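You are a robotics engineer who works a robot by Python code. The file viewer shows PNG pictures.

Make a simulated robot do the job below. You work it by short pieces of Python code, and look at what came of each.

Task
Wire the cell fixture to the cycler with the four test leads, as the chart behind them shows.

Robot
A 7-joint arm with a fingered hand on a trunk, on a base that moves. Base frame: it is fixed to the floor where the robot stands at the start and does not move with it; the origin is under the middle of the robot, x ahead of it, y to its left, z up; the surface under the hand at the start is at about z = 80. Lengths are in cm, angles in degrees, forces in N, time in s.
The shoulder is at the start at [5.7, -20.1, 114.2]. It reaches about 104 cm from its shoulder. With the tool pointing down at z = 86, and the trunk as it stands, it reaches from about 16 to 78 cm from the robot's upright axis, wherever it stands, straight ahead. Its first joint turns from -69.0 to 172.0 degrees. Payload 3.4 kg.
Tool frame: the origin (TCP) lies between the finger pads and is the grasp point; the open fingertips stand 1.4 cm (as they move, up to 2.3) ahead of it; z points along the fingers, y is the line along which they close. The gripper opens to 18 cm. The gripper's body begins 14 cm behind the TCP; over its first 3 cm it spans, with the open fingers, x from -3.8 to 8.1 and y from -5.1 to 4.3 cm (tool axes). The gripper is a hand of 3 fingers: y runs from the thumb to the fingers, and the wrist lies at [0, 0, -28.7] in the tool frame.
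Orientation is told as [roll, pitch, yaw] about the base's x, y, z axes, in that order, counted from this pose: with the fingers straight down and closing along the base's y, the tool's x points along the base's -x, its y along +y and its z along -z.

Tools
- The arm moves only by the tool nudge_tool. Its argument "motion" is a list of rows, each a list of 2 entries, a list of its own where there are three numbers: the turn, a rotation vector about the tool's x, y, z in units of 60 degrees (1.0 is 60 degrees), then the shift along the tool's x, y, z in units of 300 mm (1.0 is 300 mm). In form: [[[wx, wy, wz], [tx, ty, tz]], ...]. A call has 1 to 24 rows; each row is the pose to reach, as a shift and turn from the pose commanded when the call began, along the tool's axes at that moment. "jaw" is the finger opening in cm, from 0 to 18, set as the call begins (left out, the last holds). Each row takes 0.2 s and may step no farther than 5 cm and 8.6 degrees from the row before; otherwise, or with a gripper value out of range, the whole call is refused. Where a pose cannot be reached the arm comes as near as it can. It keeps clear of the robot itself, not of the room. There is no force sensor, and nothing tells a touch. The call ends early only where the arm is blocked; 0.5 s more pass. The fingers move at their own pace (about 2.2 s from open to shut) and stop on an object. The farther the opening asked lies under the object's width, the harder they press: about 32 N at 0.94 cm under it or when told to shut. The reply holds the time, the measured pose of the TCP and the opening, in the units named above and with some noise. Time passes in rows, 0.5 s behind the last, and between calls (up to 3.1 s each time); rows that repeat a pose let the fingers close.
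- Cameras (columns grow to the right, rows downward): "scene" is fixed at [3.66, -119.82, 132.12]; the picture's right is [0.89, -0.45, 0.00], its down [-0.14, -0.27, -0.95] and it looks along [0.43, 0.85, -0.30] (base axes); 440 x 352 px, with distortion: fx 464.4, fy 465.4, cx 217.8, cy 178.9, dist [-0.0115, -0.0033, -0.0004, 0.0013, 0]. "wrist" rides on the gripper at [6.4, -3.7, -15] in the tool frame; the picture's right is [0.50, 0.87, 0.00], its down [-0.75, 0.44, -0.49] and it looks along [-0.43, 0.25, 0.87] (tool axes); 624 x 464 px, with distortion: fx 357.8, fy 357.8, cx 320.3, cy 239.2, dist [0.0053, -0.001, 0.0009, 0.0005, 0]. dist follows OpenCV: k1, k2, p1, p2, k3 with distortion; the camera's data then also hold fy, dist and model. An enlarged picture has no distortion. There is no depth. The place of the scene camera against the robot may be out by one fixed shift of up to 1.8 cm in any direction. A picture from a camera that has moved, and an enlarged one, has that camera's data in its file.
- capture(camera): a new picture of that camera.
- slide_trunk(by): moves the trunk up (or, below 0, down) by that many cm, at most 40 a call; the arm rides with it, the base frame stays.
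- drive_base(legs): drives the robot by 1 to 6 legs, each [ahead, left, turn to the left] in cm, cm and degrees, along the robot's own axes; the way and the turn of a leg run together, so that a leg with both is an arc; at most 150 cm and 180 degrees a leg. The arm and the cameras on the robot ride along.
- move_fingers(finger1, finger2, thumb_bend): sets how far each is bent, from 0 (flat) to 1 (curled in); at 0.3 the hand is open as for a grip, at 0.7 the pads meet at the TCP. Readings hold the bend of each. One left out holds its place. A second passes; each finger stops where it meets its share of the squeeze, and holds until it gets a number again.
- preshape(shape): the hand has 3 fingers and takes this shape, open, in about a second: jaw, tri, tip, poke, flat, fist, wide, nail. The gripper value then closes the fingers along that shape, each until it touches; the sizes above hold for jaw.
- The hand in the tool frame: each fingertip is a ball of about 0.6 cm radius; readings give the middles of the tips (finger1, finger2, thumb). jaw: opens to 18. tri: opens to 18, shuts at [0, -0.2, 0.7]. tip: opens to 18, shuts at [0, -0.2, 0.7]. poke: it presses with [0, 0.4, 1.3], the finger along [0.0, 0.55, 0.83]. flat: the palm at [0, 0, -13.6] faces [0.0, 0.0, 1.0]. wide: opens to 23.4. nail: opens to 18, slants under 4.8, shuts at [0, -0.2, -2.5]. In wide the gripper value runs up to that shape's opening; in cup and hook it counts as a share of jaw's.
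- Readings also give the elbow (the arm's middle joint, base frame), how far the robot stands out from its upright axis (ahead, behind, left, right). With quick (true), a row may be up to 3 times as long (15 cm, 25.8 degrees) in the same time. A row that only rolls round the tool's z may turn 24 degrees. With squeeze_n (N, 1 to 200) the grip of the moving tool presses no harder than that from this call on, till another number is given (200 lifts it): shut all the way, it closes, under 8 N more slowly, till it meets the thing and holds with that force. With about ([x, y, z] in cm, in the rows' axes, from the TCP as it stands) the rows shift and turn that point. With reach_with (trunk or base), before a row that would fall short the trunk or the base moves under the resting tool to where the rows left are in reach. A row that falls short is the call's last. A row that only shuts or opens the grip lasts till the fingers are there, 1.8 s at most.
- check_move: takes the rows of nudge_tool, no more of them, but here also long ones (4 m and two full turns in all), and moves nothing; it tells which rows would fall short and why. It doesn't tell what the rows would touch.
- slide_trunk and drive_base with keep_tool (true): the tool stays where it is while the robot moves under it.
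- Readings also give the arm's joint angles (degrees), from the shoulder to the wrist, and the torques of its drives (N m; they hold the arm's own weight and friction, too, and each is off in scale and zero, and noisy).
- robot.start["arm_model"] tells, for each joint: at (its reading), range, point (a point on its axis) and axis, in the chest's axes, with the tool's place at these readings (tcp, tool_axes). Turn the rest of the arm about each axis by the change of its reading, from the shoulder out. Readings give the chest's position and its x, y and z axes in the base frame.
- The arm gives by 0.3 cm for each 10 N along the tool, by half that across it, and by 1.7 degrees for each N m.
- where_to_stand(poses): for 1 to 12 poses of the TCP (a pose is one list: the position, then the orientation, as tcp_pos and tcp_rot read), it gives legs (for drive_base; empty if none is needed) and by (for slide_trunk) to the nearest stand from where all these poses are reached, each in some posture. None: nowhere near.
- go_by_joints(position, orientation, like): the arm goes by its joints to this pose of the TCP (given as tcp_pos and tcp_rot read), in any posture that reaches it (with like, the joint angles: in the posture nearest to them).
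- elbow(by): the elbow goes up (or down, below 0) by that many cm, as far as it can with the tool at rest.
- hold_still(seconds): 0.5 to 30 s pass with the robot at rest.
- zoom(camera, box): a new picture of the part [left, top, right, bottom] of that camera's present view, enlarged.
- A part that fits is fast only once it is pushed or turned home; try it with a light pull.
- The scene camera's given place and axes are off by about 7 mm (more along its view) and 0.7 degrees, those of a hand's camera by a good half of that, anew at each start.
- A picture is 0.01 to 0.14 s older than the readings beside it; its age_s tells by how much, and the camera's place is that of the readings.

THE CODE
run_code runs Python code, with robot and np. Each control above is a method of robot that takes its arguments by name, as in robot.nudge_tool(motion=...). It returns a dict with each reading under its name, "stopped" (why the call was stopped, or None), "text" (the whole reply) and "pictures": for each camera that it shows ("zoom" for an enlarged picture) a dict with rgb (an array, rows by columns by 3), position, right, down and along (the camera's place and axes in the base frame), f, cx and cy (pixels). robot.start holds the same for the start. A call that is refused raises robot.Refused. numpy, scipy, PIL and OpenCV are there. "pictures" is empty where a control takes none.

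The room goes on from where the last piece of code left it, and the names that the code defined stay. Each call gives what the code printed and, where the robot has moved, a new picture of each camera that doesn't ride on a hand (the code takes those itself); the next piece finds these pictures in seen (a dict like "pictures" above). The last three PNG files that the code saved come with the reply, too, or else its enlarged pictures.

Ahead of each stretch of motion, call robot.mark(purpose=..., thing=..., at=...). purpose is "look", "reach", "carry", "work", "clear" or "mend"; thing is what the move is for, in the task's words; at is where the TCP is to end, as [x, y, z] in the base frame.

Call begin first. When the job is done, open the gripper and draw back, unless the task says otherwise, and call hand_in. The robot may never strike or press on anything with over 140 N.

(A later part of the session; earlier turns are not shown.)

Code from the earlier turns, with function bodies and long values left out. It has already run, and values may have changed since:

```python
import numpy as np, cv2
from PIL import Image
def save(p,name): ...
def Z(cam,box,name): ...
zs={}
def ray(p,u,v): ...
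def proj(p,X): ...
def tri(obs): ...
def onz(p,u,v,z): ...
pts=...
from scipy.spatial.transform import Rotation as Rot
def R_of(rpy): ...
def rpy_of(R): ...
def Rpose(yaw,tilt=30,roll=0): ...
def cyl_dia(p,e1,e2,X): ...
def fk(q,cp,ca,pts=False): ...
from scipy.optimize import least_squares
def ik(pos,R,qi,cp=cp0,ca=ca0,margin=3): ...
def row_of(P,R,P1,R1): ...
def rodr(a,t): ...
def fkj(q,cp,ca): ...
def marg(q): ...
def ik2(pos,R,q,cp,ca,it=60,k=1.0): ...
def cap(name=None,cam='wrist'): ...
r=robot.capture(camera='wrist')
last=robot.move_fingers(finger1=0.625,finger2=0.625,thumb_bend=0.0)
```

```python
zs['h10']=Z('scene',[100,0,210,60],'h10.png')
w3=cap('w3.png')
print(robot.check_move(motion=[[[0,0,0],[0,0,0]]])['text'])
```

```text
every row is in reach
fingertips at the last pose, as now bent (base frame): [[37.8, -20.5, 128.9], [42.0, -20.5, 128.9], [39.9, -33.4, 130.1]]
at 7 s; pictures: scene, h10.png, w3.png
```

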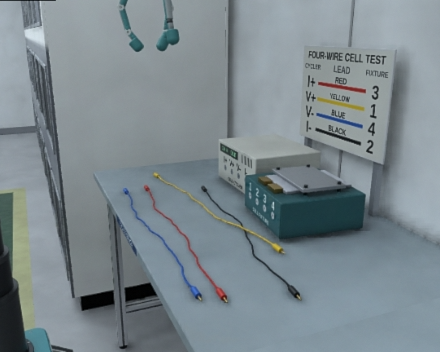

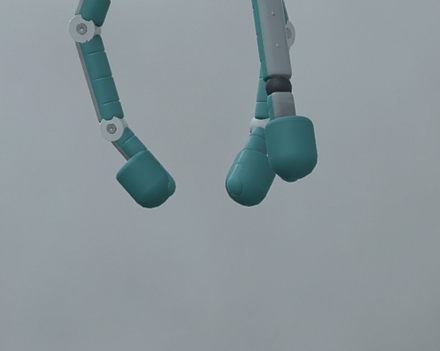

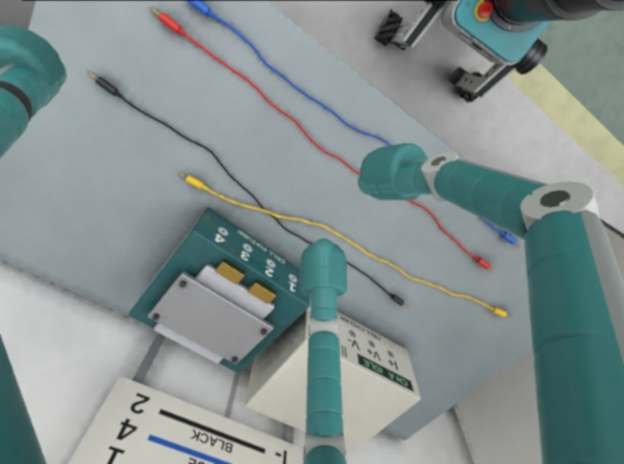

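```python
def Rg(h,tau,roll=0):
    B=np.array([[0,-1,0],[-1,0,0],[0,0,-1.]]).T  # columns x,y,z at heading 0, vertical
    return Rot.from_euler('z',h,degrees=True).as_matrix()@Rot.from_euler('x',roll,degrees=True).as_matrix()@Rot.from_euler('y',-tau,degrees=True).as_matrix()@B
print(Rg(0,30))
cp1=np.array(last['chest position']);ca1=np.array(last['chest axes']);q1=np.array(last['joint angles'])
print(fkj(q1,cp1,ca1)[:2])
T=[('KR',(56,-52,82),-99),('f2',(68,-15,88),-9),('KL',(67.5,14,82),80),('I-',(75,2,88.5),-4),('YL',(59,36,82),95),('I+',(76,17,88.5),-4),('YR',(64.6,-34,82),-92),('BR',(38.5,-43,82),-94),('BL',(44,25,82),90),('f4',(66,-25,88),-9)]
for tau in (25,45):
  for seed in [(70,40,-80,90,-100,70,60)]:
    for n,pos,h in T:
      o_=[]
      for up in (0,10):
        s,e,o=ik2(np.array(pos)+[0,0,up],Rg(h,tau),seed,cp1,ca1)
        o_.append((np.round(s),round(e,2),round(marg(s).min())))
      print(tau,n,*o_)
Pl=np.array([55,-42,102.]);Rl=Rg(-99,40)
s,e,o=ik2(Pl,Rl,(70,40,-80,90,-100,70,60),cp1,ca1);print(s,e,o[3])
for t in np.linspace(0,1,11):
    a,b,o,J=fkj(q1+(s-q1)*t,cp1,ca1);print(a,b[:,2],o[3],round(np.linalg.norm(np.cross(a-last['tcp_pos'],(Pl-last['tcp_pos'])/np.linalg.norm(Pl-last['tcp_pos']))),1))
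```

```text
[[ 0.   -0.87  0.5 ]
 [-1.    0.    0.  ]
 [ 0.   -0.5  -0.87]]
(array([ 39.55, -21.12, 129.84]), array([[-1.,  0.,  0.],
       [ 0.,  1., -0.],
       [-0., -0., -1.]]))
25 KR (array([  80.,   61.,  -94.,   56., -112.,   78.,  100.]), np.float64(0.0), 37) (array([  92.,   64.,  -97.,   62., -112.,   88.,   98.]), np.float64(0.0), 27)
25 f2 (array([  84.,   51.,  -89.,   86., -114.,   66.,   50.]), np.float64(0.0), 49) (array([  94.,   52.,  -90.,   88., -107.,   74.,   47.]), np.float64(0.0), 41)
25 KL (array([ 73.,  23., -82.,  56., -85.,  64., -53.]), np.float64(0.0), 46) (array([ 82.,  25., -83.,  62., -81.,  70., -47.]), np.float64(0.0), 45)
25 I- (array([  88.,   27.,  -95.,   68., -110.,   65.,   51.]), np.float64(0.0), 50) (array([  97.,   28.,  -95.,   69., -104.,   72.,   49.]), np.float64(0.0), 43)
25 YL (array([ 74.,   0., -86.,  49., -87.,  64., -51.]), np.float64(0.0), 23) (array([ 83.,   2., -87.,  55., -81.,  69., -46.]), np.float64(0.0), 25)
25 I+ (array([  89.,    6.,  -97.,   51., -108.,   66.,   55.]), np.float64(0.0), 29) (array([  97.,    7.,  -96.,   54., -102.,   73.,   53.]), np.float64(0.0), 30)
25 YR (array([  85.,   43., -100.,   56., -111.,   82.,  110.]), np.float64(0.0), 33) (array([  95.,   46., -103.,   61., -107.,   90.,  108.]), np.float64(0.0), 25)
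25 BR (array([  60.,   84.,  -76.,  105., -121.,   85.,  120.]), np.float64(0.0), 30) (array([  70.,   88.,  -73.,  109., -115.,   96.,  115.]), np.float64(0.0), 19)
25 BL (array([  71.,   26.,  -89.,   97., -102.,   61.,  -20.]), np.float64(0.0), 47) (array([ 82.,  26., -88., 102., -93.,  66., -16.]), np.float64(0.0), 42)
25 f4 (array([  78.,   62.,  -83.,   86., -111.,   64.,   38.]), np.float64(0.0), 51) (array([  89.,   63.,  -84.,   88., -106.,   73.,   36.]), np.float64(0.0), 42)
45 KR (array([  83.,   53., -105.,   60., -126.,   85.,  116.]), np.float64(0.0), 30) (array([  95.,   57., -108.,   67., -125.,   93.,  112.]), np.float64(0.0), 22)
45 f2 (array([  76.,   57.,  -86.,  104., -143.,   61.,   70.]), np.float64(0.0), 21) (array([  88.,   59.,  -87.,  107., -132.,   67.,   65.]), np.float64(0.0), 32)
45 KL (array([ 60.,  29., -70.,  58., -73.,  56., -71.]), np.float64(0.0), 52) (array([ 68.,  33., -71.,  66., -72.,  60., -61.]), np.float64(0.0), 55)
45 I- (array([  88.,   31., -101.,   87., -138.,   60.,   78.]), np.float64(0.0), 26) (array([  97.,   33.,  -99.,   90., -129.,   65.,   72.]), np.float64(0.0), 35)
45 YL (array([ 63.,   8., -77.,  53., -76.,  55., -68.]), np.float64(0.0), 31) (array([ 71.,  11., -78.,  62., -75.,  58., -58.]), np.float64(0.0), 34)
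45 I+ (array([  92.,    9., -107.,   72., -132.,   62.,   85.]), np.float64(0.0), 32) (array([ 100.,   11., -104.,   75., -124.,   66.,   80.]), np.float64(0.0), 34)
45 YR (array([  85.,   33., -110.,   54., -121.,   89.,  121.]), np.float64(0.0), 26) (array([  96.,   37., -113.,   62., -117.,   95.,  119.]), np.float64(0.0), 20)
45 BR (array([  73.,   73.,  -96.,  108., -136.,  100.,  135.]), np.float64(0.0), 15) (array([  87.,   78.,  -98.,  114., -130.,  109.,  128.]), np.float64(0.0), 6)
45 BL (array([ 55.,  36., -79.,  98., -93.,  46., -41.]), np.float64(0.0), 46) (array([ 65.,  37., -77., 106., -90.,  51., -32.]), np.float64(0.0), 38)
45 f4 (array([  65.,   69.,  -74.,  103., -139.,   53.,   58.]), np.float64(0.0), 25) (array([  78.,   72.,  -76.,  106., -128.,   60.,   52.]), np.float64(0.0), 36)
[ 110.56   56.17 -113.33   79.73 -113.6   104.03  117.22] 1.5888218580782548e-14 [ 25.98 -38.39 130.7 ]
[ 39.55 -21.12 129.84] [ 0. -0. -1.] [  4.62 -29.58 156.32] 0.3
[ 36.86 -31.39 128.44] [ 0.06  0.03 -1.  ] [ -0.35 -34.75 152.  ] 9.0
[ 34.01 -39.01 123.82] [ 0.08  0.08 -0.99] [ -3.5  -39.13 146.3 ] 15.5
[ 32.28 -43.51 117.03] [ 0.06  0.13 -0.99] [ -4.48 -42.57 139.94] 19.2
[ 32.24 -45.09 109.5 ] [ 0.01  0.18 -0.98] [ -3.21 -44.98 133.75] 20.3
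[ 33.84 -44.44 102.59] [-0.06  0.19 -0.98] [  0.09 -46.33 128.5 ] 19.9
[ 36.7  -42.66  97.26] [-0.14  0.14 -0.98] [  4.93 -46.61 124.83] 18.6
[ 40.46 -40.85  94.1 ] [-0.2   0.02 -0.98] [ 10.67 -45.87 123.17] 16.6
[ 44.9  -39.95  93.52] [-0.21 -0.16 -0.96] [ 16.57 -44.18 123.69] 13.3
[ 49.86 -40.37  95.96] [-0.18 -0.39 -0.9 ] [ 21.89 -41.65 126.31] 8.0
[ 55. -42. 102.] [-0.1  -0.63 -0.77] [ 25.98 -38.39 130.7 ] 0.0
at 7 s; pictures: none, as the robot has not moved
```

```python
P1=np.array(last['tcp_pos'])
best=None
for Pl in [(54,-44,104),(52,-46,104),(52,-46,108),(55,-47,100),(55,-47,106)]:
  for k,seed in enumerate([(70,40,-80,90,-100,70,60)]):
    Pl=np.array(Pl,float);Rl=Rg(-97,30)
    for kk in (1,0):
        s,e,o=ik2(Pl,Rl,(75,65,-85,80,-110,90,100),cp1,ca1,k=kk)
        A=np.array([fkj(q1+(s-q1)*t,cp1,ca1)[0] for t in np.linspace(0,1,21)])
        u=(Pl-P1)/np.linalg.norm(Pl-P1)
        print(Pl,np.round(s),round(e,2),'off',np.linalg.norm(np.cross(A-P1,u),axis=1).max().round(1),'sink',(Pl[2]-A[:,2].min()).round(1))
Pl=np.array([55,-47,100.]);Rl=Rg(-97,30)
s,e,o=ik2(Pl,Rl,(75,65,-85,80,-110,90,100),cp1,ca1,k=0)
robot.mark(purpose='reach',thing='black lead, right plug',at=Pl.tolist())
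try:
    last=robot.go_by_joints(position=Pl.tolist(),orientation=rpy_of(Rl).tolist(),like=s.tolist());print(last['text'])
    cmdP=Pl.copy();cmdR=Rl.copy()
    w4=cap('w4.png')
except robot.Refused as ex: print('refused',ex)
```

```text
[ 54. -44. 104.] [ 112.   64. -107.   79. -110.  103.  108.] 0.0 off 19.4 sink 6.6
[ 54. -44. 104.] [  94.   65.  -81.   80. -121.  110.  104.] 0.0 off 19.7 sink 4.2
[ 52. -46. 104.] [ 111.   68. -105.   82. -112.  103.  106.] 0.0 off 18.6 sink 5.9
[ 52. -46. 104.] [  94.   69.  -81.   83. -121.  110.  103.] 0.0 off 18.6 sink 3.5
[ 52. -46. 108.] [ 117.   67. -107.   81. -111.  106.  104.] 0.0 off 18.6 sink 7.7
[ 52. -46. 108.] [  97.   68.  -79.   81. -121.  114.  100.] 0.0 off 18.7 sink 4.9
[ 55. -47. 100.] [ 105.   64. -104.   75. -113.   98.  105.] 0.0 off 19.3 sink 5.3
[ 55. -47. 100.] [  91.   65.  -82.   75. -122.  104.  102.] 0.0 off 19.5 sink 3.3
[ 55. -47. 106.] [ 113.   63. -107.   73. -111.  102.  102.] 0.0 off 19.4 sink 7.8
[ 55. -47. 106.] [  96.   64.  -80.   75. -122.  110.   98.] 0.0 off 19.6 sink 5.1
time_s: 11.1
tcp_pos: [55.07, -47.06, 99.98]
tcp_rot: [-29.7, -0.1, -7.2]
grip_width: 13.84
shape: fingers
bend: [0.62, 0.62, 0.0]
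fingertips: [[2.08, 1.26, 0.69], [-2.12, 1.19, 0.66], [0.08, -13.74, -1.5]]
joint angles: [88.8, 65.4, -78.4, 77.4, -123.0, 106.2, 102.4]
joint torques: [19.81, 1.27, 11.07, 0.72, 0.22, 0.34, 0.02]
elbow: [21.87, -41.67, 123.97]
trunk travel left (down, up): [-35.0, 19.2]
robot x, y, heading: [-0.08, 12.24, 0.1]
stands out: [62.4, 26.0, 25.6, 71.1]
chest position: [1.49, 11.25, 124.19]
chest axes: [[0.9992, 0.0004, -0.0398], [-0.0002, 1.0, 0.0059], [0.0398, -0.0059, 0.9992]]
at 11 s; pictures: scene, w4.png
```

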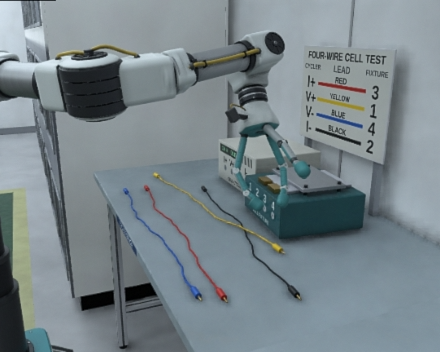

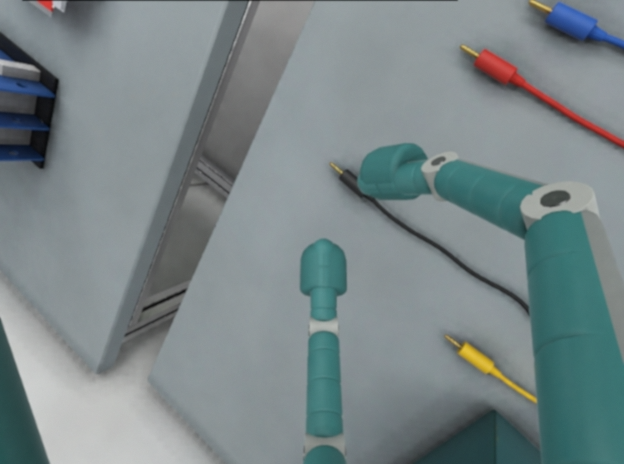

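```python
zs['w4a']=Z('wrist',[450,0,624,100],'w4a.png')
zs['w4b']=Z('wrist',[315,145,415,220],'w4b.png')
zs['w4c']=Z('wrist',[425,325,565,430],'w4c.png')
for k in ['w4a','w4b','w4c']: print(zs[k]['position'],zs[k]['along'])
```

```text
[ 49.12 -41.83 114.62] [ 0.4  -0.27 -0.88]
[ 49.12 -41.83 114.62] [ 0.4  -0.27 -0.88]
[ 49.12 -41.83 114.62] [ 0.4  -0.27 -0.88]
at 11 s; pictures: w4a.png, w4b.png, w4c.png
```

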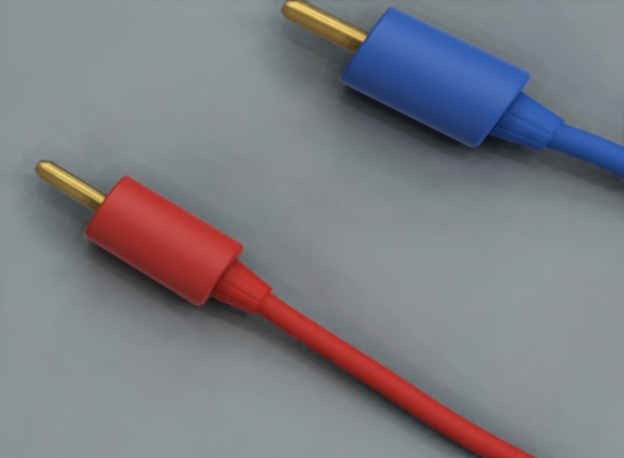

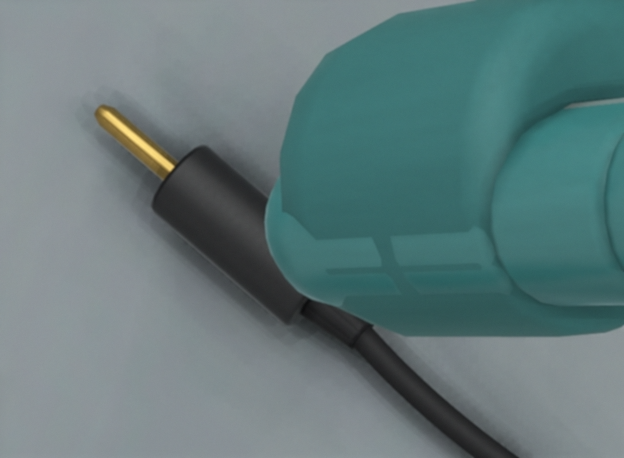

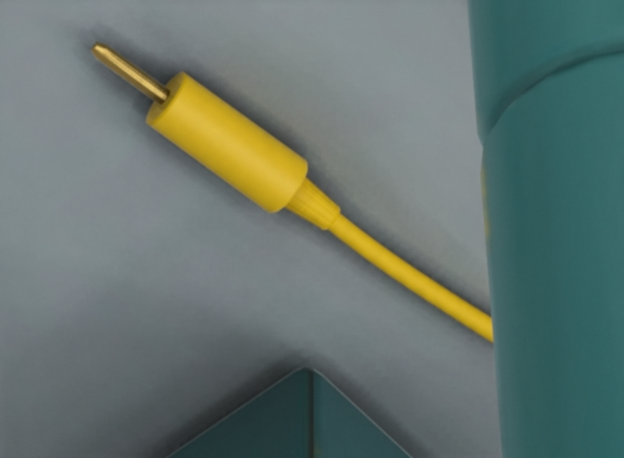

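```python
save(zs['w1a'],'w1a.png');save(zs['w1b'],'w1b.png')
zs['sd']=Z('scene',[255,155,365,240],'sd.png')
```

```text
at 11 s; pictures: w1a.png, w1b.png, sd.png
```

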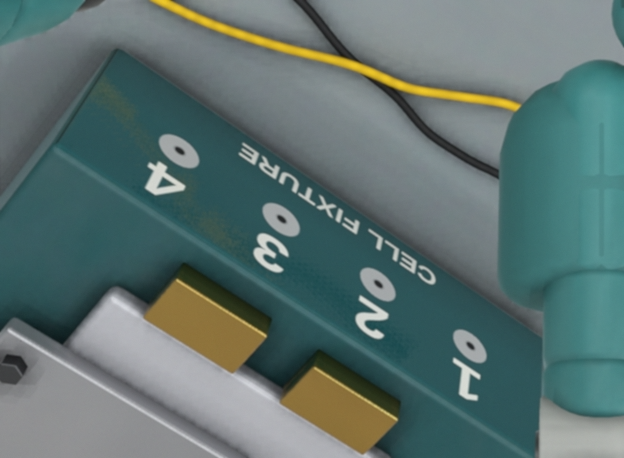

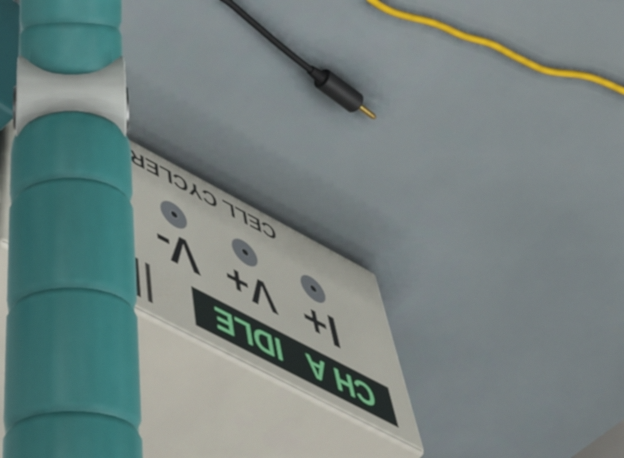

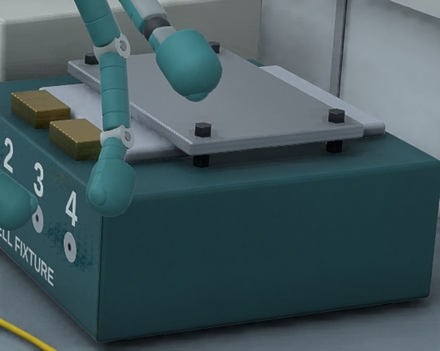

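```python
np.set_printoptions(precision=2,suppress=True,linewidth=160)
OBS={k:list(v) for k,v in pts.items()}
OBS['blueRtip']=[('wg',87,92),('sb',73,270),('w4a',284,7)]
OBS['redRtip']=[('wa',103,187),('sb',160,276),('w4a',39,166),('w1c',293,27)]
OBS['blackRtip']=[('wd',123,46),('sb',409,267),('w4b',99,109),('w1c',65,263)]
OBS['yelRtip']=[('wh',92,136),('sb',354,111),('w4c',95,48)]
OBS['blueRback']=[('wg',451,364),('sb',39,222),('w4a',555,135),('w1c',528,58)]
OBS['redRback']+= [('w4a',263,301),('w1c',421,125)]
OBS['blackRback']+= [('w4b',363,336),('w1c',188,353)]
OBS['yelRback']=[('wh',441,320),('sb',312,79),('w4c',334,221)]
OBS['f1']+=[('w1a',470,346)];OBS['f2']+=[('w1a',378,284)];OBS['f3']+=[('w1a',281,219),('sd',38,217)];OBS['f4']+=[('w1a',179,151),('sd',70,247)]
OBS['I+']+=[('w1b',313,289)];OBS['V+']+=[('w1b',245,252)];OBS['V-']+=[('w1b',174,214)]
OBS['blackLback']+=[('w1b',311,70)];OBS['blackLtip']=[('wf',422,351),('w1b',374,116)]
OBS['fixBR']+=[('w4c',310,368),('w1a',118,49),('sd',100,342)]
OBS['fixTR']+=[('w1a',53,146)]
OBS['bolt']=[('w1a',14,371),('sd',203,125),('wb',8,375)]
OBS['goldFR']=[('wb',181,284),('w1a',183,279),('sc',319,173)]
for k in ['fixTL','fixBL','cycTR','cycBL']: OBS.pop(k)
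BALL=[('w4b',345,222,[2.08,1.26,0.69]),('h4',298,98,[-8.3,4.82,0.63])]
CAMR=np.array([[0.5,0.866,0],[-0.754,0.435,-0.492],[-0.426,0.246,0.8706]]).T;CAMP=np.array([6.4,-3.7,-15])
def camM(p): return np.array([p['right'],p['down'],p['along']],float).T,np.array(p['position'],float)
def is_scene(p): return np.linalg.norm(np.array(p['position'])-[3.66,-119.82,132.12])<1
CAL={'w':np.zeros(6),'s':np.zeros(6)};VN={}
def vkey(p): return tuple(np.round(p['position'],0))
def rv(w): return cv2.Rodrigues(np.radians(np.array(w,float)))[0]
def corr(p,cal=None,vn=None):
    cal=cal or CAL; vn=VN if vn is None else vn
    R,t=camM(p);c=cal['s' if is_scene(p) else 'w']
    if not is_scene(p) and vkey(p) in vn: c=c+vn[vkey(p)]
    R2=R@rv(c[3:]);q=dict(p);q['position']=t+R@c[:3];q['right'],q['down'],q['along']=R2.T
    return q
def BA(extra=None,verbose=True):
    global PTS
    ks=list(OBS);vs=sorted({vkey(zs[a]) for k in ks for a,_,_ in OBS[k] if not is_scene(zs[a])})
    X0=np.array([tri([(corr(zs[a]),u,v) for a,u,v in OBS[k]])[0] for k in ks])
    def un(x):
        return {'w':x[:6],'s':x[6:12]},{v:x[12+6*i:18+6*i] for i,v in enumerate(vs)},x[12+6*len(vs):].reshape(-1,3)
    def f(x,rep=False):
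        cal,vn,X=un(x);r=[x[:3]/0.3,x[3:6]/0.35,x[6:9]/1.0,x[9:12]/0.6]
        for v in vs: r.append(vn[v]/np.array([.05,.05,.05,.07,.07,.07]))
        cc={}
        for k,Xk in zip(ks,X):
            for a,u,v in OBS[k]:
                if a not in cc: cc[a]=corr(zs[a],cal,vn)
                e=(proj(cc[a],Xk)-[u,v]);r.append(e/1.5)
                if rep and np.abs(e).max()>3: print('  res',k,a,e)
        for a,u,v,b in BALL:
            c=cal['w'];Xc=rv(c[3:]).T@(CAMR.T@(np.array(b)-CAMP)-c[:3]);p=zs[a]
            e=np.array([p['cx']+p['f']*Xc[0]/Xc[2]-u,p['cy']+p['f']*Xc[1]/Xc[2]-v]);r.append(e/8)
            if rep: print('  ball',a,e)
        D=dict(zip(ks,X))
        zb=[D[k][2] for k in ks if k.endswith('back')];r.append((np.array(zb)-np.mean(zb))/0.08)
        for grp in (['f1','f2','f3','f4'],['I+','V+','V-','I-']):
            G=np.array([D[k] for k in grp if k in D]);r.append((G[:,2]-G[:,2].mean())/0.02);r.append((np.diff(G,2,axis=0)/0.02).ravel())
        return np.concatenate(r)
    s=least_squares(f,np.r_[CAL['w'],CAL['s'],np.concatenate([VN.get(v,np.zeros(6)) for v in vs]),X0.ravel()],loss='soft_l1')
    cal,vn,X=un(s.x);CAL.update(cal);VN.update(vn);PTS=dict(zip(ks,X));f(s.x,True)
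    sd=np.sqrt(np.diag(np.linalg.inv(s.jac.T@s.jac)));print('cal',CAL,'sd',sd[:12],'cost',s.cost)
    if verbose:
        for k,e in zip(ks,sd[12+6*len(vs):].reshape(-1,3)): print(k,PTS[k],e)
BA()
```

```text
ball w4b [ 0.71 -1.13]
  ball h4 [-3.4   4.61]
cal {'w': array([-0.22,  0.25,  0.62, -0.24,  0.35, -0.14]), 's': array([ 1.27,  0.52,  0.66, -0.03,  0.22,  0.23])} sd [0.08 0.07 0.18 0.13 0.18 0.16 0.35 0.33 0.34 0.14 0.19 0.19] cost 18.95785165407893
f1 [73.46 -8.25 85.42] [0.24 0.15 0.28]
f2 [ 72.48 -13.7   85.42] [0.23 0.13 0.28]
f3 [ 71.5  -19.16  85.42] [0.21 0.12 0.28]
f4 [ 70.52 -24.61  85.42] [0.2  0.12 0.28]
I+ [80.96 21.25 85.62] [0.35 0.27 0.33]
V+ [80.48 15.72 85.62] [0.34 0.24 0.33]
V- [80.   10.19 85.62] [0.33 0.22 0.33]
blueRtip [ 39.44 -45.88  80.36] [0.11 0.11 0.28]
redRtip [ 43.71 -48.8   80.37] [0.11 0.12 0.28]
blackRtip [ 57.31 -54.82  80.4 ] [0.13 0.15 0.28]
yelRtip [ 66.32 -36.49  80.46] [0.18 0.12 0.3 ]
blueRback [ 39.9  -40.07  80.47] [0.12 0.11 0.28]
redRback [ 44.4  -43.05  80.43] [0.12 0.11 0.28]
blackRback [ 58.33 -49.11  80.45] [0.14 0.13 0.28]
yelRback [ 66.58 -30.69  80.49] [0.18 0.12 0.28]
blueLback [45.41 24.24 80.46] [0.27 0.31 0.29]
redLback [52.64 24.11 80.45] [0.29 0.31 0.29]
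yelLback [61.3  36.66 80.47] [0.34 0.38 0.29]
blackLback [69.79 14.15 80.45] [0.3  0.23 0.29]
fixBR [ 69.95 -29.08  80.47] [0.2  0.13 0.29]
fixTR [ 69.84 -29.13  90.21] [0.2  0.14 0.28]
blackLtip [70.43 19.27 81.02] [0.39 0.41 0.5 ]
bolt [ 79.3  -26.66  92.99] [0.26 0.14 0.31]
goldFR [ 72.44 -22.18  91.5 ] [0.24 0.14 0.31]
at 11 s; pictures: none, as the robot has not moved
```

```python
from scipy.spatial.transform import Slerp
PIN=np.array([0,0.78,0.7])
def tcp_for(G,R): return np.array(G,float)-R@PIN
def Gnow(): return cmdP+cmdR@PIN
def meas(r=None):
    r=r or last
    return np.array(r['tcp_pos']),R_of(r['tcp_rot'])
def report(r):
    P,R=meas(r)
    print('t',r['time_s'],'stop',r['stopped'],'G',P+R@PIN,'err',P-cmdP,'rot',Rot.from_matrix(R@cmdR.T).as_rotvec(degrees=True),'\n  tips',r['fingertips'][:2],'bend',r['bend'],'\n  q',r['joint angles'],'tq',r['joint torques'])
def plan(wps,v=3.5,w=7.0,smooth=0,nmin=1):
    # wps: list of (G,R); returns list of poses
    Gs=[Gnow()]+[np.array(g,float) for g,_ in wps];Rs=[cmdR]+[r for _,r in wps]
    c=[0]
    for i in range(1,len(Gs)):
        a=np.degrees(Rot.from_matrix(Rs[i]@Rs[i-1].T).magnitude())
        c.append(c[-1]+max(np.linalg.norm(Gs[i]-Gs[i-1])/v,a/w,1e-3))
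    c=np.array(c);L=c[-1];ss=np.linspace(0,L,400)
    Gd=np.array([np.interp(ss,c,[g[k] for g in Gs]) for k in range(3)]).T
    if smooth>0:
        from scipy.ndimage import gaussian_filter1d
        n=399;ext=np.vstack([2*Gd[0]-Gd[:0:-1],Gd,2*Gd[-1]-Gd[-2::-1]])
        Gd=gaussian_filter1d(ext,smooth/L*399,axis=0)[n:n+400]
    sl=Slerp(c,Rot.from_matrix(np.array(Rs)))
    n=max(int(np.ceil(L+(1 if L>2 else 0))),nmin)
    sp=np.ones(n)
    if n>2: sp[0]=sp[-1]=0.5
    s=np.cumsum(sp)/sp.sum()*L
    out=[]
    for x in s:
        x=min(x,L);G=np.array([np.interp(x,ss,Gd[:,k]) for k in range(3)]);R=sl(x).as_matrix();out.append((tcp_for(G,R),R))
    return out
def rows_of(ps): return [row_of(cmdP,cmdR,P,R) for P,R in ps]
def check(ps):
    idx=np.unique(np.linspace(0,len(ps)-1,min(24,len(ps))).round().astype(int))
    return robot.check_move(motion=rows_of([ps[i] for i in idx]))['text'].split('\n')[0]
def run(ps,quiet=False,**kw):
    global cmdP,cmdR,last
    c=check(ps)
    if 'every row is in reach' not in c: raise RuntimeError(c)
    for i in range(0,len(ps),24):
        ch=ps[i:i+24];last=robot.nudge_tool(motion=rows_of(ch),**kw);cmdP,cmdR=ch[-1][0].copy(),ch[-1][1].copy()
        if last['stopped']: print(last['text']);break
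    if not quiet: report(last)
    return last
def go(wps,**kw):
    k2={k:kw.pop(k) for k in ['squeeze_n','quiet'] if k in kw}
    return run(plan(wps,**kw),**k2)
def Zat(cam,X,half,name,key=None):
    base=robot.capture(camera=cam)['pictures'][cam];u,v=proj(corr(base),X)
    W,H=(624,464) if cam=='wrist' else (440,352)
    hw=half;hh=half*H/W
    u=np.clip(u,hw,W-hw);v=np.clip(v,hh,H-hh)
    p=Z(cam,[u-hw,v-hh,u+hw,v+hh],name+'.png');zs[key or name]=p;return p
tip,bk=PTS['blackRtip'],PTS['blackRback'];d=tip-bk;d[2]=0;d/=np.linalg.norm(d);h=np.degrees(np.arctan2(d[1],d[0]))
G=tip-d*3.4;G[2]=80.5;print(h,G)
Rk=Rg(h,30)
robot.mark(purpose='reach',thing='black lead, right plug',at=tcp_for(G,Rk).tolist())
go([(G+[0,0,3.5],Rk)])
p=Zat('wrist',G,90,'k1');print(proj(corr(p),tip),proj(corr(p),bk))
p=Zat('scene',G+[0,0,1],40,'k1s')
```

```text
-100.1033009009254 [ 57.91 -51.48  80.5 ]
t 12.9 stop None G [ 57.73 -51.42  83.82] err [-0.17  0.06 -0.18] rot [ 0.04  0.2  -0.1 ] 
  tips [[2.08, 1.26, 0.69], [-2.12, 1.19, 0.66]] bend [0.62, 0.62, 0.0] 
  q [76.1, 58.2, -80.6, 57.7, -124.7, 87.9, 102.1] tq [21.29, 5.61, 9.04, 1.03, 0.37, 0.29, -0.12]
[160.39 108.76] [433.06 323.08]
at 13 s; pictures: scene, k1.png, k1s.png
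```

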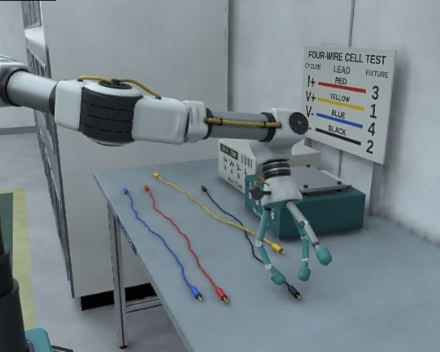

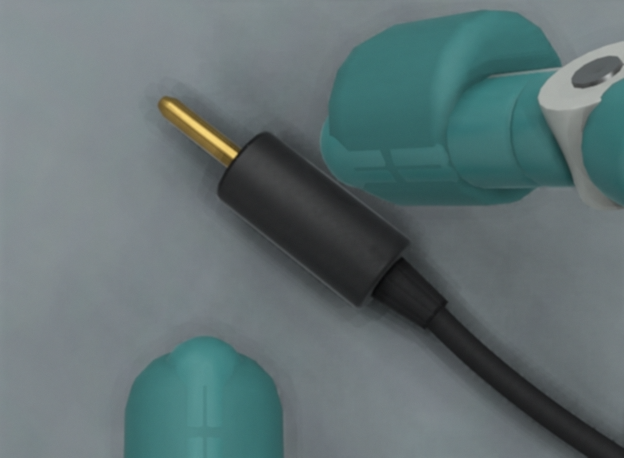

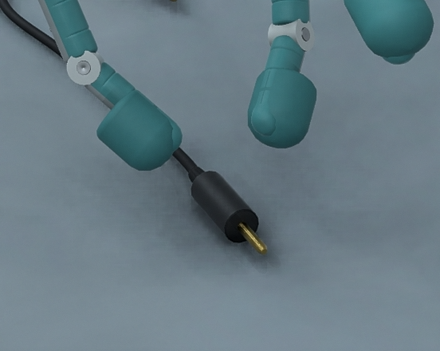

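```python
OBS['blackRtip']+=[('k1',162,101),('k1s',265,250)]
OBS['blackRback']+=[('k1',436,314),('k1s',195,175)]
BALL.append(('k1',205,378,[-2.12,1.19,0.66]))
print(zs['k1']['f'],zs['k1s']['f'])
BA(verbose=False)
for k in ['blackRtip','blackRback','f2']: print(k,PTS[k])
P,R=meas()
for f in last['fingertips']:
    X=P+R@np.array(f);print(X,proj(corr(zs['k1s']),X),proj(corr(zs['k1']),X))
print('dia',cyl_dia(corr(zs['k1']),[(268,132),(409,241)],[(218,193),(360,305)],(PTS['blackRtip']+PTS['blackRback'])/2))
```

```text
1224.3 2541.2
  ball w4b [ 1.69 -0.21]
  ball h4 [-1.81  4.88]
  ball k1 [-5.12 -2.24]
cal {'w': array([-0.24,  0.26,  0.59, -0.17,  0.37, -0.1 ]), 's': array([ 1.12,  0.49,  0.72, -0.04,  0.26,  0.25])} sd [0.07 0.06 0.18 0.12 0.15 0.16 0.36 0.32 0.31 0.13 0.2  0.19] cost 22.24015822219379
blackRtip [ 57.22 -54.84  80.43]
blackRback [ 58.24 -49.14  80.41]
f2 [ 72.38 -13.75  85.44]
[ 55.76 -50.64  83.6 ] [167.87 131.46] [356.73 143.18]
[ 59.89 -51.43  83.65] [269.84 114.27] [191.11 378.71]
[ 55.65 -62.7   92.99] [392.99  39.43] [-1095.82  -373.42]
dia 1.2850592075241218
at 13 s; pictures: none, as the robot has not moved
```

```python
tip,bk=PTS['blackRtip'],PTS['blackRback'];d=tip-bk;d[2]=0;d/=np.linalg.norm(d)
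G=tip-d*3.4;G[2]=81.0
err=np.array([-0.15,0.05,-0.18])
go([(G-err,Rk)],v=1.0)
p=Zat('wrist',G,90,'k2')
p=Zat('scene',G+[0,0,0.5],37,'k2s')
```

```text
t 14.0 stop None G [ 57.84 -51.45  81.16] err [-0.12  0.1  -0.02] rot [-0.03  0.41 -0.2 ] 
  tips [[2.08, 1.26, 0.69], [-2.12, 1.19, 0.66]] bend [0.62, 0.62, 0.0] 
  q [73.8, 56.6, -80.7, 54.9, -124.8, 85.1, 102.4] tq [21.62, 7.06, 8.7, 1.12, 0.29, 0.15, 0.09]
at 14 s; pictures: scene, k2.png, k2s.png
```

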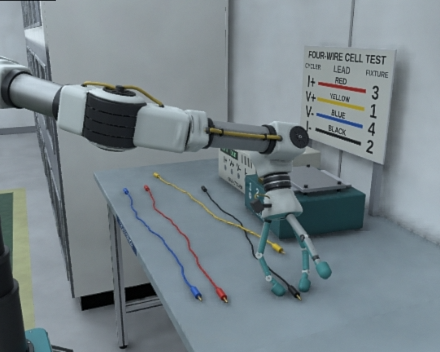

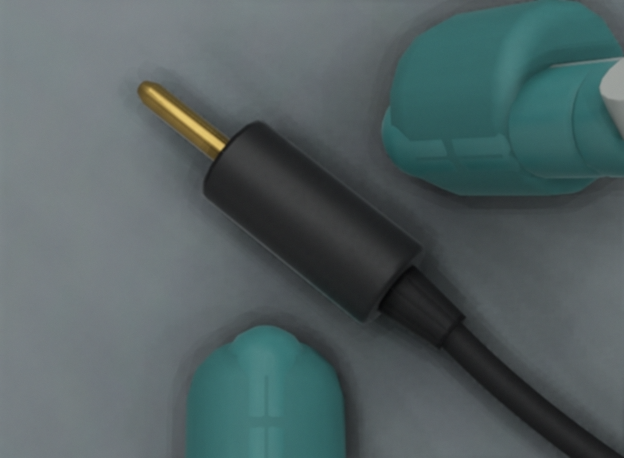

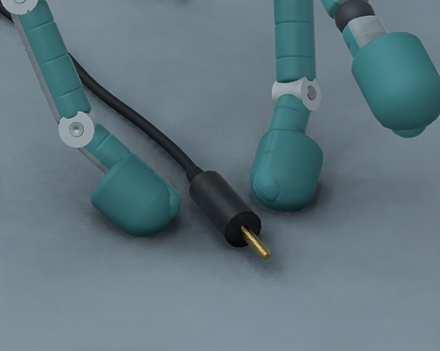

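```python
go([(Gnow()+[0.1,-0.05,-0.5],Rk)],v=0.5)
p=Zat('wrist',G,90,'k3')
p=Zat('scene',G+[0,0,0.5],37,'k3s')
```

```text
t 15.0 stop None G [ 57.93 -51.4   80.95] err [-0.13  0.2   0.27] rot [ 0.13  0.18 -0.1 ] 
  tips [[2.1, 1.04, 0.86], [-1.98, 1.14, 0.87]] bend [0.62, 0.63, 0.0] 
  q [73.6, 56.2, -80.6, 54.2, -124.8, 84.6, 102.2] tq [17.43, 6.6, 6.57, 0.95, 0.65, -0.17, -0.03]
at 15 s; pictures: scene, k3.png, k3s.png
```

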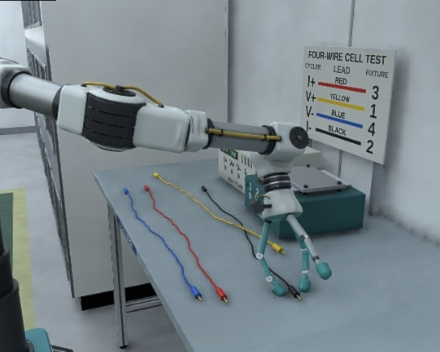

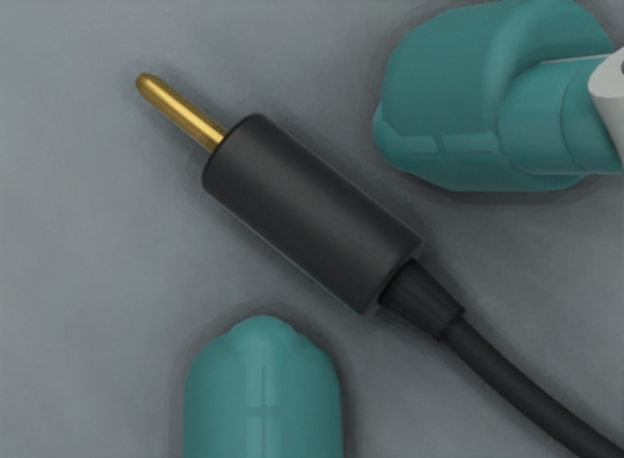

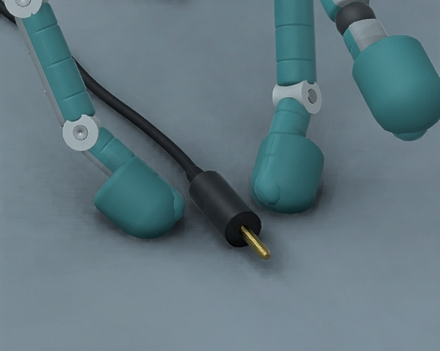

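```python
last=robot.move_fingers(finger1=0.70,finger2=0.70);report(last)
p=Zat('wrist',G,90,'k4')
p=Zat('scene',G+[0,0,0.5],37,'k4s')
```

```text
t 15.9 stop None G [ 58.02 -51.56  81.04] err [-0.05  0.04  0.36] rot [ 0.2  -0.04 -0.1 ] 
  tips [[1.28, 0.81, 1.13], [-1.3, 0.74, 1.13]] bend [0.65, 0.65, 0.0] 
  q [73.7, 56.3, -80.5, 54.1, -124.8, 84.4, 102.0] tq [16.39, 5.52, 5.97, 0.26, 0.9, -0.01, -0.02]
at 16 s; pictures: scene, k4.png, k4s.png
```

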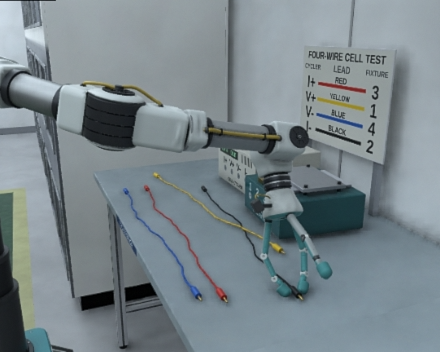

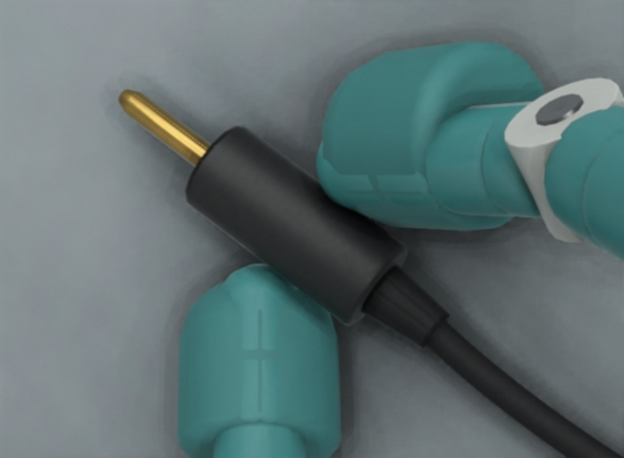

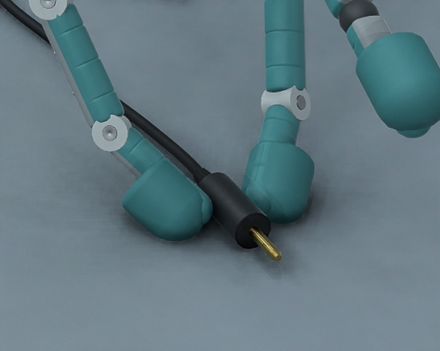

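```python
robot.mark(purpose='carry',thing='black lead, right plug, to fixture socket 2',at=[67,-13,86])
go([(Gnow()+[0,0.5,1.0],Rk),(Gnow()+[0,2,5.5],Rk)],v=1.5)
p=Zat('wrist',Gnow(),90,'k5')
p=Zat('scene',Gnow()+[0,0,0.5],37,'k5s')
```

```text
t 17.4 stop None G [ 58.26 -49.78  86.  ] err [ 0.19 -0.18 -0.18] rot [ 0.12  0.08 -0.1 ] 
  tips [[1.6, 1.27, 1.34], [-1.47, 1.17, 1.47]] bend [0.63, 0.64, 0.0] 
  q [77.8, 58.3, -79.8, 60.7, -124.9, 91.2, 103.3] tq [22.04, 4.62, 9.22, 0.69, 0.31, 0.27, 0.05]
at 17 s; pictures: scene, k5.png, k5s.png
```

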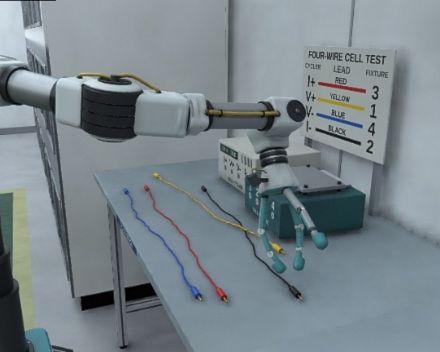

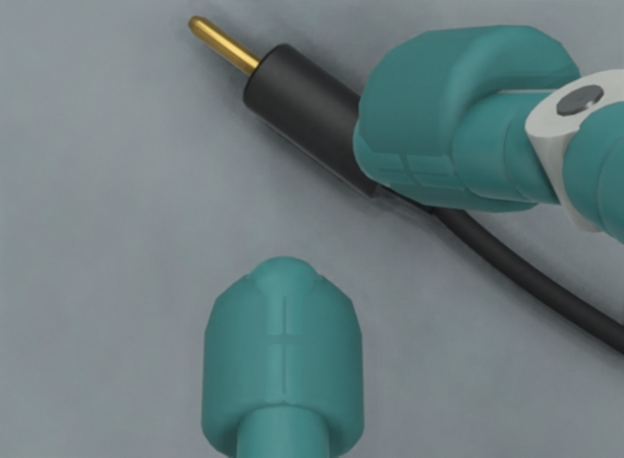

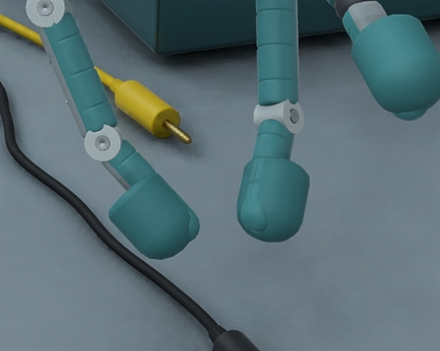

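```python
OBS['blackRtip']+=[('k2',142,86),('k2s',268,256),('k3',140,78)]
OBS['blackRback']+=[('k2',454,332),('k2s',192,175),('k3',455,324)]
BA(verbose=False)
for k in ['blackRtip','blackRback','f2']: print(k,PTS[k])
ZP=PTS['blackRtip'][2]
print('dia',cyl_dia(corr(zs['k2']),[(264,121),(422,246)],[(203,188),(365,319)],(PTS['blackRtip']+PTS['blackRback'])/2))
print('k4',onz(corr(zs['k4']),123,94,ZP),onz(corr(zs['k4']),437,332,ZP))
a=onz(corr(zs['k5']),192,20,ZP);b=onz(corr(zs['k5']),265,72,ZP);print('k5',a,b)
c=onz(corr(zs['k5']),246,103,ZP);e=onz(corr(zs['k5']),372,196,ZP);print(np.degrees(np.arctan2(*(c-e)[1::-1])))
# cap outline relative to ball, from the open-finger side view
```

```text
res blackRtip k3 [1.69 4.88]
  res blackRback k2 [-0.67 -4.18]
  res blackRback k3 [-0.72  3.53]
  ball w4b [1.9  0.88]
  ball h4 [-1.26  3.87]
  ball k1 [-4.66 -2.27]
cal {'w': array([-0.23,  0.27,  0.55, -0.16,  0.34, -0.12]), 's': array([ 1.12,  0.37,  0.87, -0.06,  0.25,  0.2 ])} sd [0.07 0.06 0.18 0.12 0.15 0.16 0.36 0.31 0.31 0.13 0.2  0.19] cost 34.17733259586505
blackRtip [ 57.18 -54.87  80.6 ]
blackRback [ 58.2  -49.16  80.53]
f2 [ 72.29 -13.84  85.58]
dia 1.295260763765377
k4 [ 57.45 -55.09  80.6 ] [ 58.35 -49.32  80.6 ]
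k5 [ 57.39 -55.15  80.6 ] [ 57.64 -53.39  80.6 ]
-98.56574817247399
at 17 s; pictures: none, as the robot has not moved
```

```python
def vkey(p): return tuple(np.round(p['position'],2))
VN.clear();BA(verbose=False)
for k in ['blackRtip','blackRback','f2']: print(k,PTS[k])
ZP=(PTS['blackRtip'][2]+PTS['blackRback'][2])/2
tip=onz(corr(zs['k5']),192,20,ZP);h=-98.7;d=np.array([np.cos(np.radians(h)),np.sin(np.radians(h)),0])
G=tip-d*3.35;G[2]=81.15;Rk=Rg(h,30);print(G)
robot.mark(purpose='mend',thing='black lead, right plug',at=tcp_for(G,Rk).tolist())
last=robot.move_fingers(finger1=0.64,finger2=0.64);report(last)
go([(G+[0.05,-0.05,1.5],Rk),(G+[0.05,-0.05,0.05],Rk)],v=1.2)
p=Zat('wrist',G,90,'k6')
p=Zat('scene',G+[0,0,0.5],37,'k6s')
```

```text
ball w4b [1.88 1.42]
  ball h4 [-0.89  3.21]
  ball k1 [-4.46 -2.29]
cal {'w': array([-0.23,  0.26,  0.53, -0.16,  0.31, -0.13]), 's': array([ 1.11,  0.33,  0.91, -0.06,  0.26,  0.19])} sd [0.07 0.06 0.18 0.12 0.15 0.16 0.36 0.31 0.31 0.13 0.2  0.19] cost 29.30864824123683
blackRtip [ 57.16 -54.88  80.67]
blackRback [ 58.19 -49.17  80.6 ]
f2 [ 72.28 -13.88  85.64]
[ 57.89 -51.83  81.15]
t 18.3 stop None G [ 58.26 -49.74  85.99] err [ 0.19 -0.14 -0.19] rot [ 0.02  0.1  -0.1 ] 
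  tips [[1.7, 1.05, 0.64], [-1.75, 1.0, 0.78]] bend [0.64, 0.64, 0.0] 
  q [77.8, 58.2, -79.9, 60.7, -124.9, 91.3, 103.4] tq [21.17, 5.06, 9.13, 1.09, 0.32, 0.18, -0.04]
t 20.3 stop None G [ 57.89 -51.87  81.05] err [-0.05  0.01 -0.15] rot [-0.02 -0.1  -0.2 ] 
  tips [[1.7, 1.05, 0.64], [-1.75, 1.0, 0.78]] bend [0.64, 0.64, 0.0] 
  q [73.3, 57.4, -80.0, 55.7, -125.1, 84.2, 101.2] tq [21.9, 7.25, 9.08, 1.02, 0.33, 0.29, 0.03]
at 20 s; pictures: scene, k6.png, k6s.png
```

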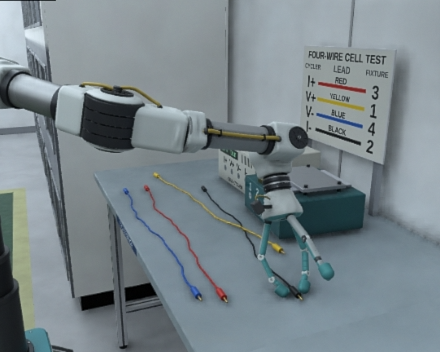

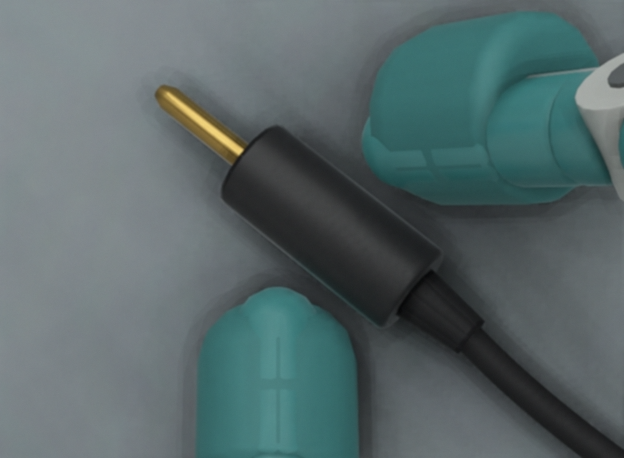

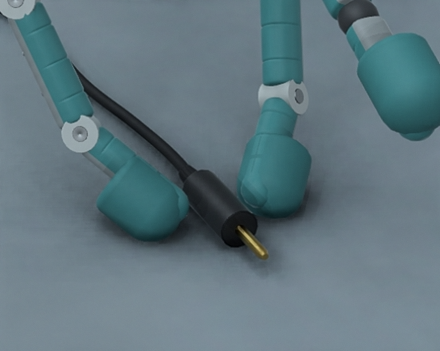

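```python
last=robot.move_fingers(finger1=0.70,finger2=0.70);report(last)
p=Zat('wrist',G,90,'k7')
p=Zat('scene',G+[0,0,0.5],37,'k7s')
```

```text
t 21.5 stop None G [ 57.9  -51.88  81.09] err [-0.04  0.   -0.11] rot [-0.02 -0.1  -0.2 ] 
  tips [[1.0, 0.31, 0.94], [-0.8, 0.25, 0.82]] bend [0.68, 0.69, 0.0] 
  q [73.3, 57.4, -80.0, 55.7, -125.1, 84.2, 101.2] tq [21.45, 6.66, 8.57, 0.84, 0.46, 0.31, 0.02]
at 22 s; pictures: scene, k7.png, k7s.png
```

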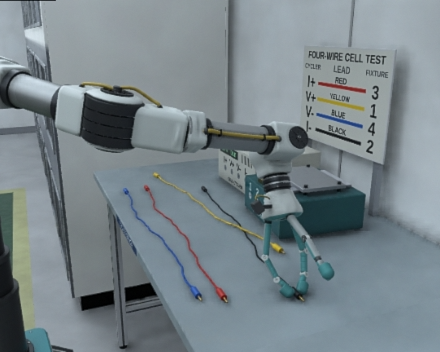

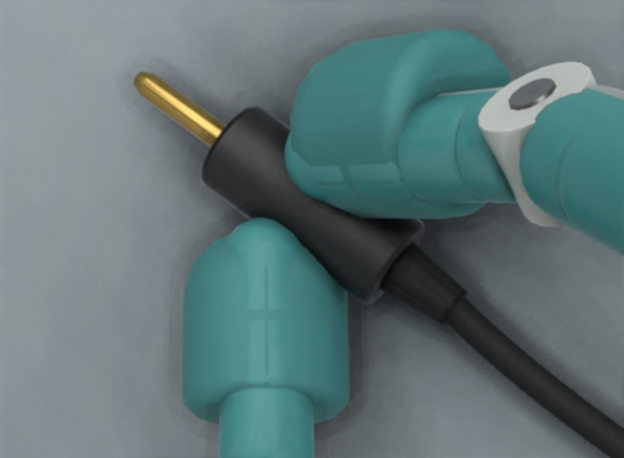

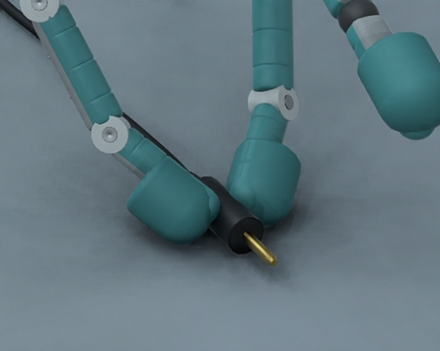

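```python
robot.mark(purpose='carry',thing='black lead, right plug, to fixture socket 2',at=[67,-13,86])
go([(Gnow()+[0,0,0.8],Rk),(Gnow()+[0,0.5,2.5],Rk)],v=0.8)
p=Zat('wrist',Gnow(),90,'k8')
p=Zat('scene',Gnow()+[0,0,-0.5],37,'k8s')
```

```text
t 22.9 stop None G [ 57.93 -51.32  83.68] err [-0.01  0.06 -0.02] rot [ 0.08 -0.11 -0.1 ] 
  tips [[1.03, 0.33, 0.83], [-0.76, 0.48, 0.77]] bend [0.68, 0.69, 0.0] 
  q [75.3, 58.4, -79.6, 58.4, -125.2, 87.2, 101.3] tq [22.05, 6.26, 9.08, 1.11, 0.32, 0.24, 0.05]
at 23 s; pictures: scene, k8.png, k8s.png
```

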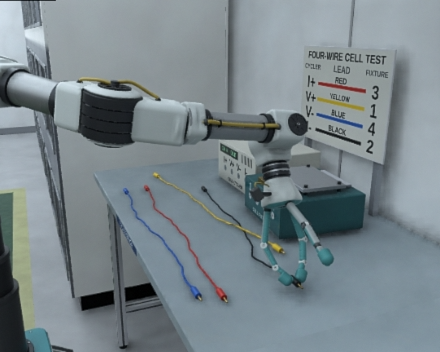

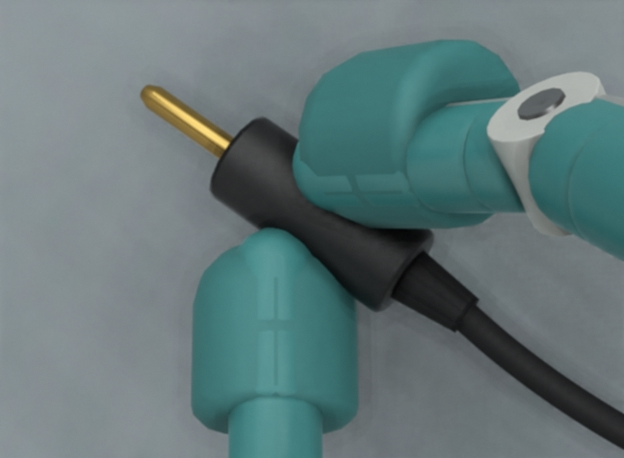

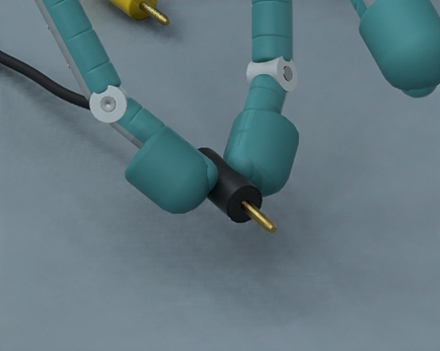

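```python
def to_tool(X,r=None):
    P,R=meas(r);return R.T@(X-P)
t3,e=tri([(corr(zs['k8']),146,90),(corr(zs['k8s']),274,229)]);print(t3,e,to_tool(t3))
o,dr=ray(corr(zs['k8']),467,316)
# back point: on the wrist ray, 5.8 from the tip
bq=dr@(t3-o);disc=bq**2-((t3-o)@(t3-o)-5.8**2);print(disc)
for s_ in (-1,1):
    b3=o+dr*(bq+s_*np.sqrt(max(disc,0)));print(b3,(t3-b3)/5.8,proj(corr(zs['k8s']),t3+(b3-t3)*1.8/5.8),proj(corr(zs['k8s']),t3+(b3-t3)*4.8/5.8))
P,R=meas()
for f in last['fingertips'][:2]:
    X=P+R@np.array(f);print(X,proj(corr(zs['k8s']),X),proj(corr(zs['k8']),X))
print(np.linalg.norm(PTS['blackRtip']-PTS['blackRback']))
```

```text
[ 57.53 -54.88  83.1 ] [0.004722758384983259, 0.004722758384965658] [-0.14 -2.03  2.99]
-0.16946193228966422
[ 58.29 -49.15  82.46] [-0.13 -0.99  0.11] [247.17 208.29] [204.6  175.32]
[ 58.29 -49.15  82.46] [-0.13 -0.99  0.11] [247.17 208.29] [204.6  175.32]
[ 56.84 -51.61  83.79] [200.34 171.87] [329.17 154.35]
[ 58.64 -51.72  83.77] [244.79 161.78] [271.57 264.35]
5.80376474212736
at 23 s; pictures: none, as the robot has not moved
```

```python
for a,b,u,v,us,vs in [('k1','k1s',162,101,265,250),('k2','k2s',142,86,268,256),('k3','k3s',140,78,268,256),('k4','k4s',123,94,279,259),('k6','k6s',159,90,266,256),('k7','k7s',140,77,275,263),('k8','k8s',146,90,274,229)]:
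    print(a,tri([(corr(zs[a]),u,v),(corr(zs[b]),us,vs)]))
def big(k,box,s=4,name=None):
    im=Image.fromarray(zs[k]['rgb']).crop(box);im=im.resize((im.width*s,im.height*s),Image.BICUBIC);im.save(name or k+'_big.png')
big('k8s',(130,110,310,250));big('k7s',(130,140,310,280));big('k6s',(130,140,310,280))
```

```text
k1 (array([ 57.19, -54.87,  80.66]), [0.03040286637036109, 0.03040286637034808])
k2 (array([ 57.18, -54.92,  80.66]), [0.009614213019251833, 0.009614213019263454])
k3 (array([ 57.18, -54.92,  80.67]), [0.0073617863419516314, 0.007361786341935561])
k4 (array([ 57.45, -55.19,  80.62]), [0.0016051051891735485, 0.0016051051891629348])
k6 (array([ 57.41, -55.08,  80.61]), [0.03756543987538346, 0.037565439875343755])
k7 (array([ 57.43, -55.52,  80.57]), [0.05784790109225064, 0.057847901092262226])
k8 (array([ 57.53, -54.88,  83.1 ]), [0.004722758384983259, 0.004722758384965658])
at 23 s; pictures: k8s_big.png, k7s_big.png, k6s_big.png
```

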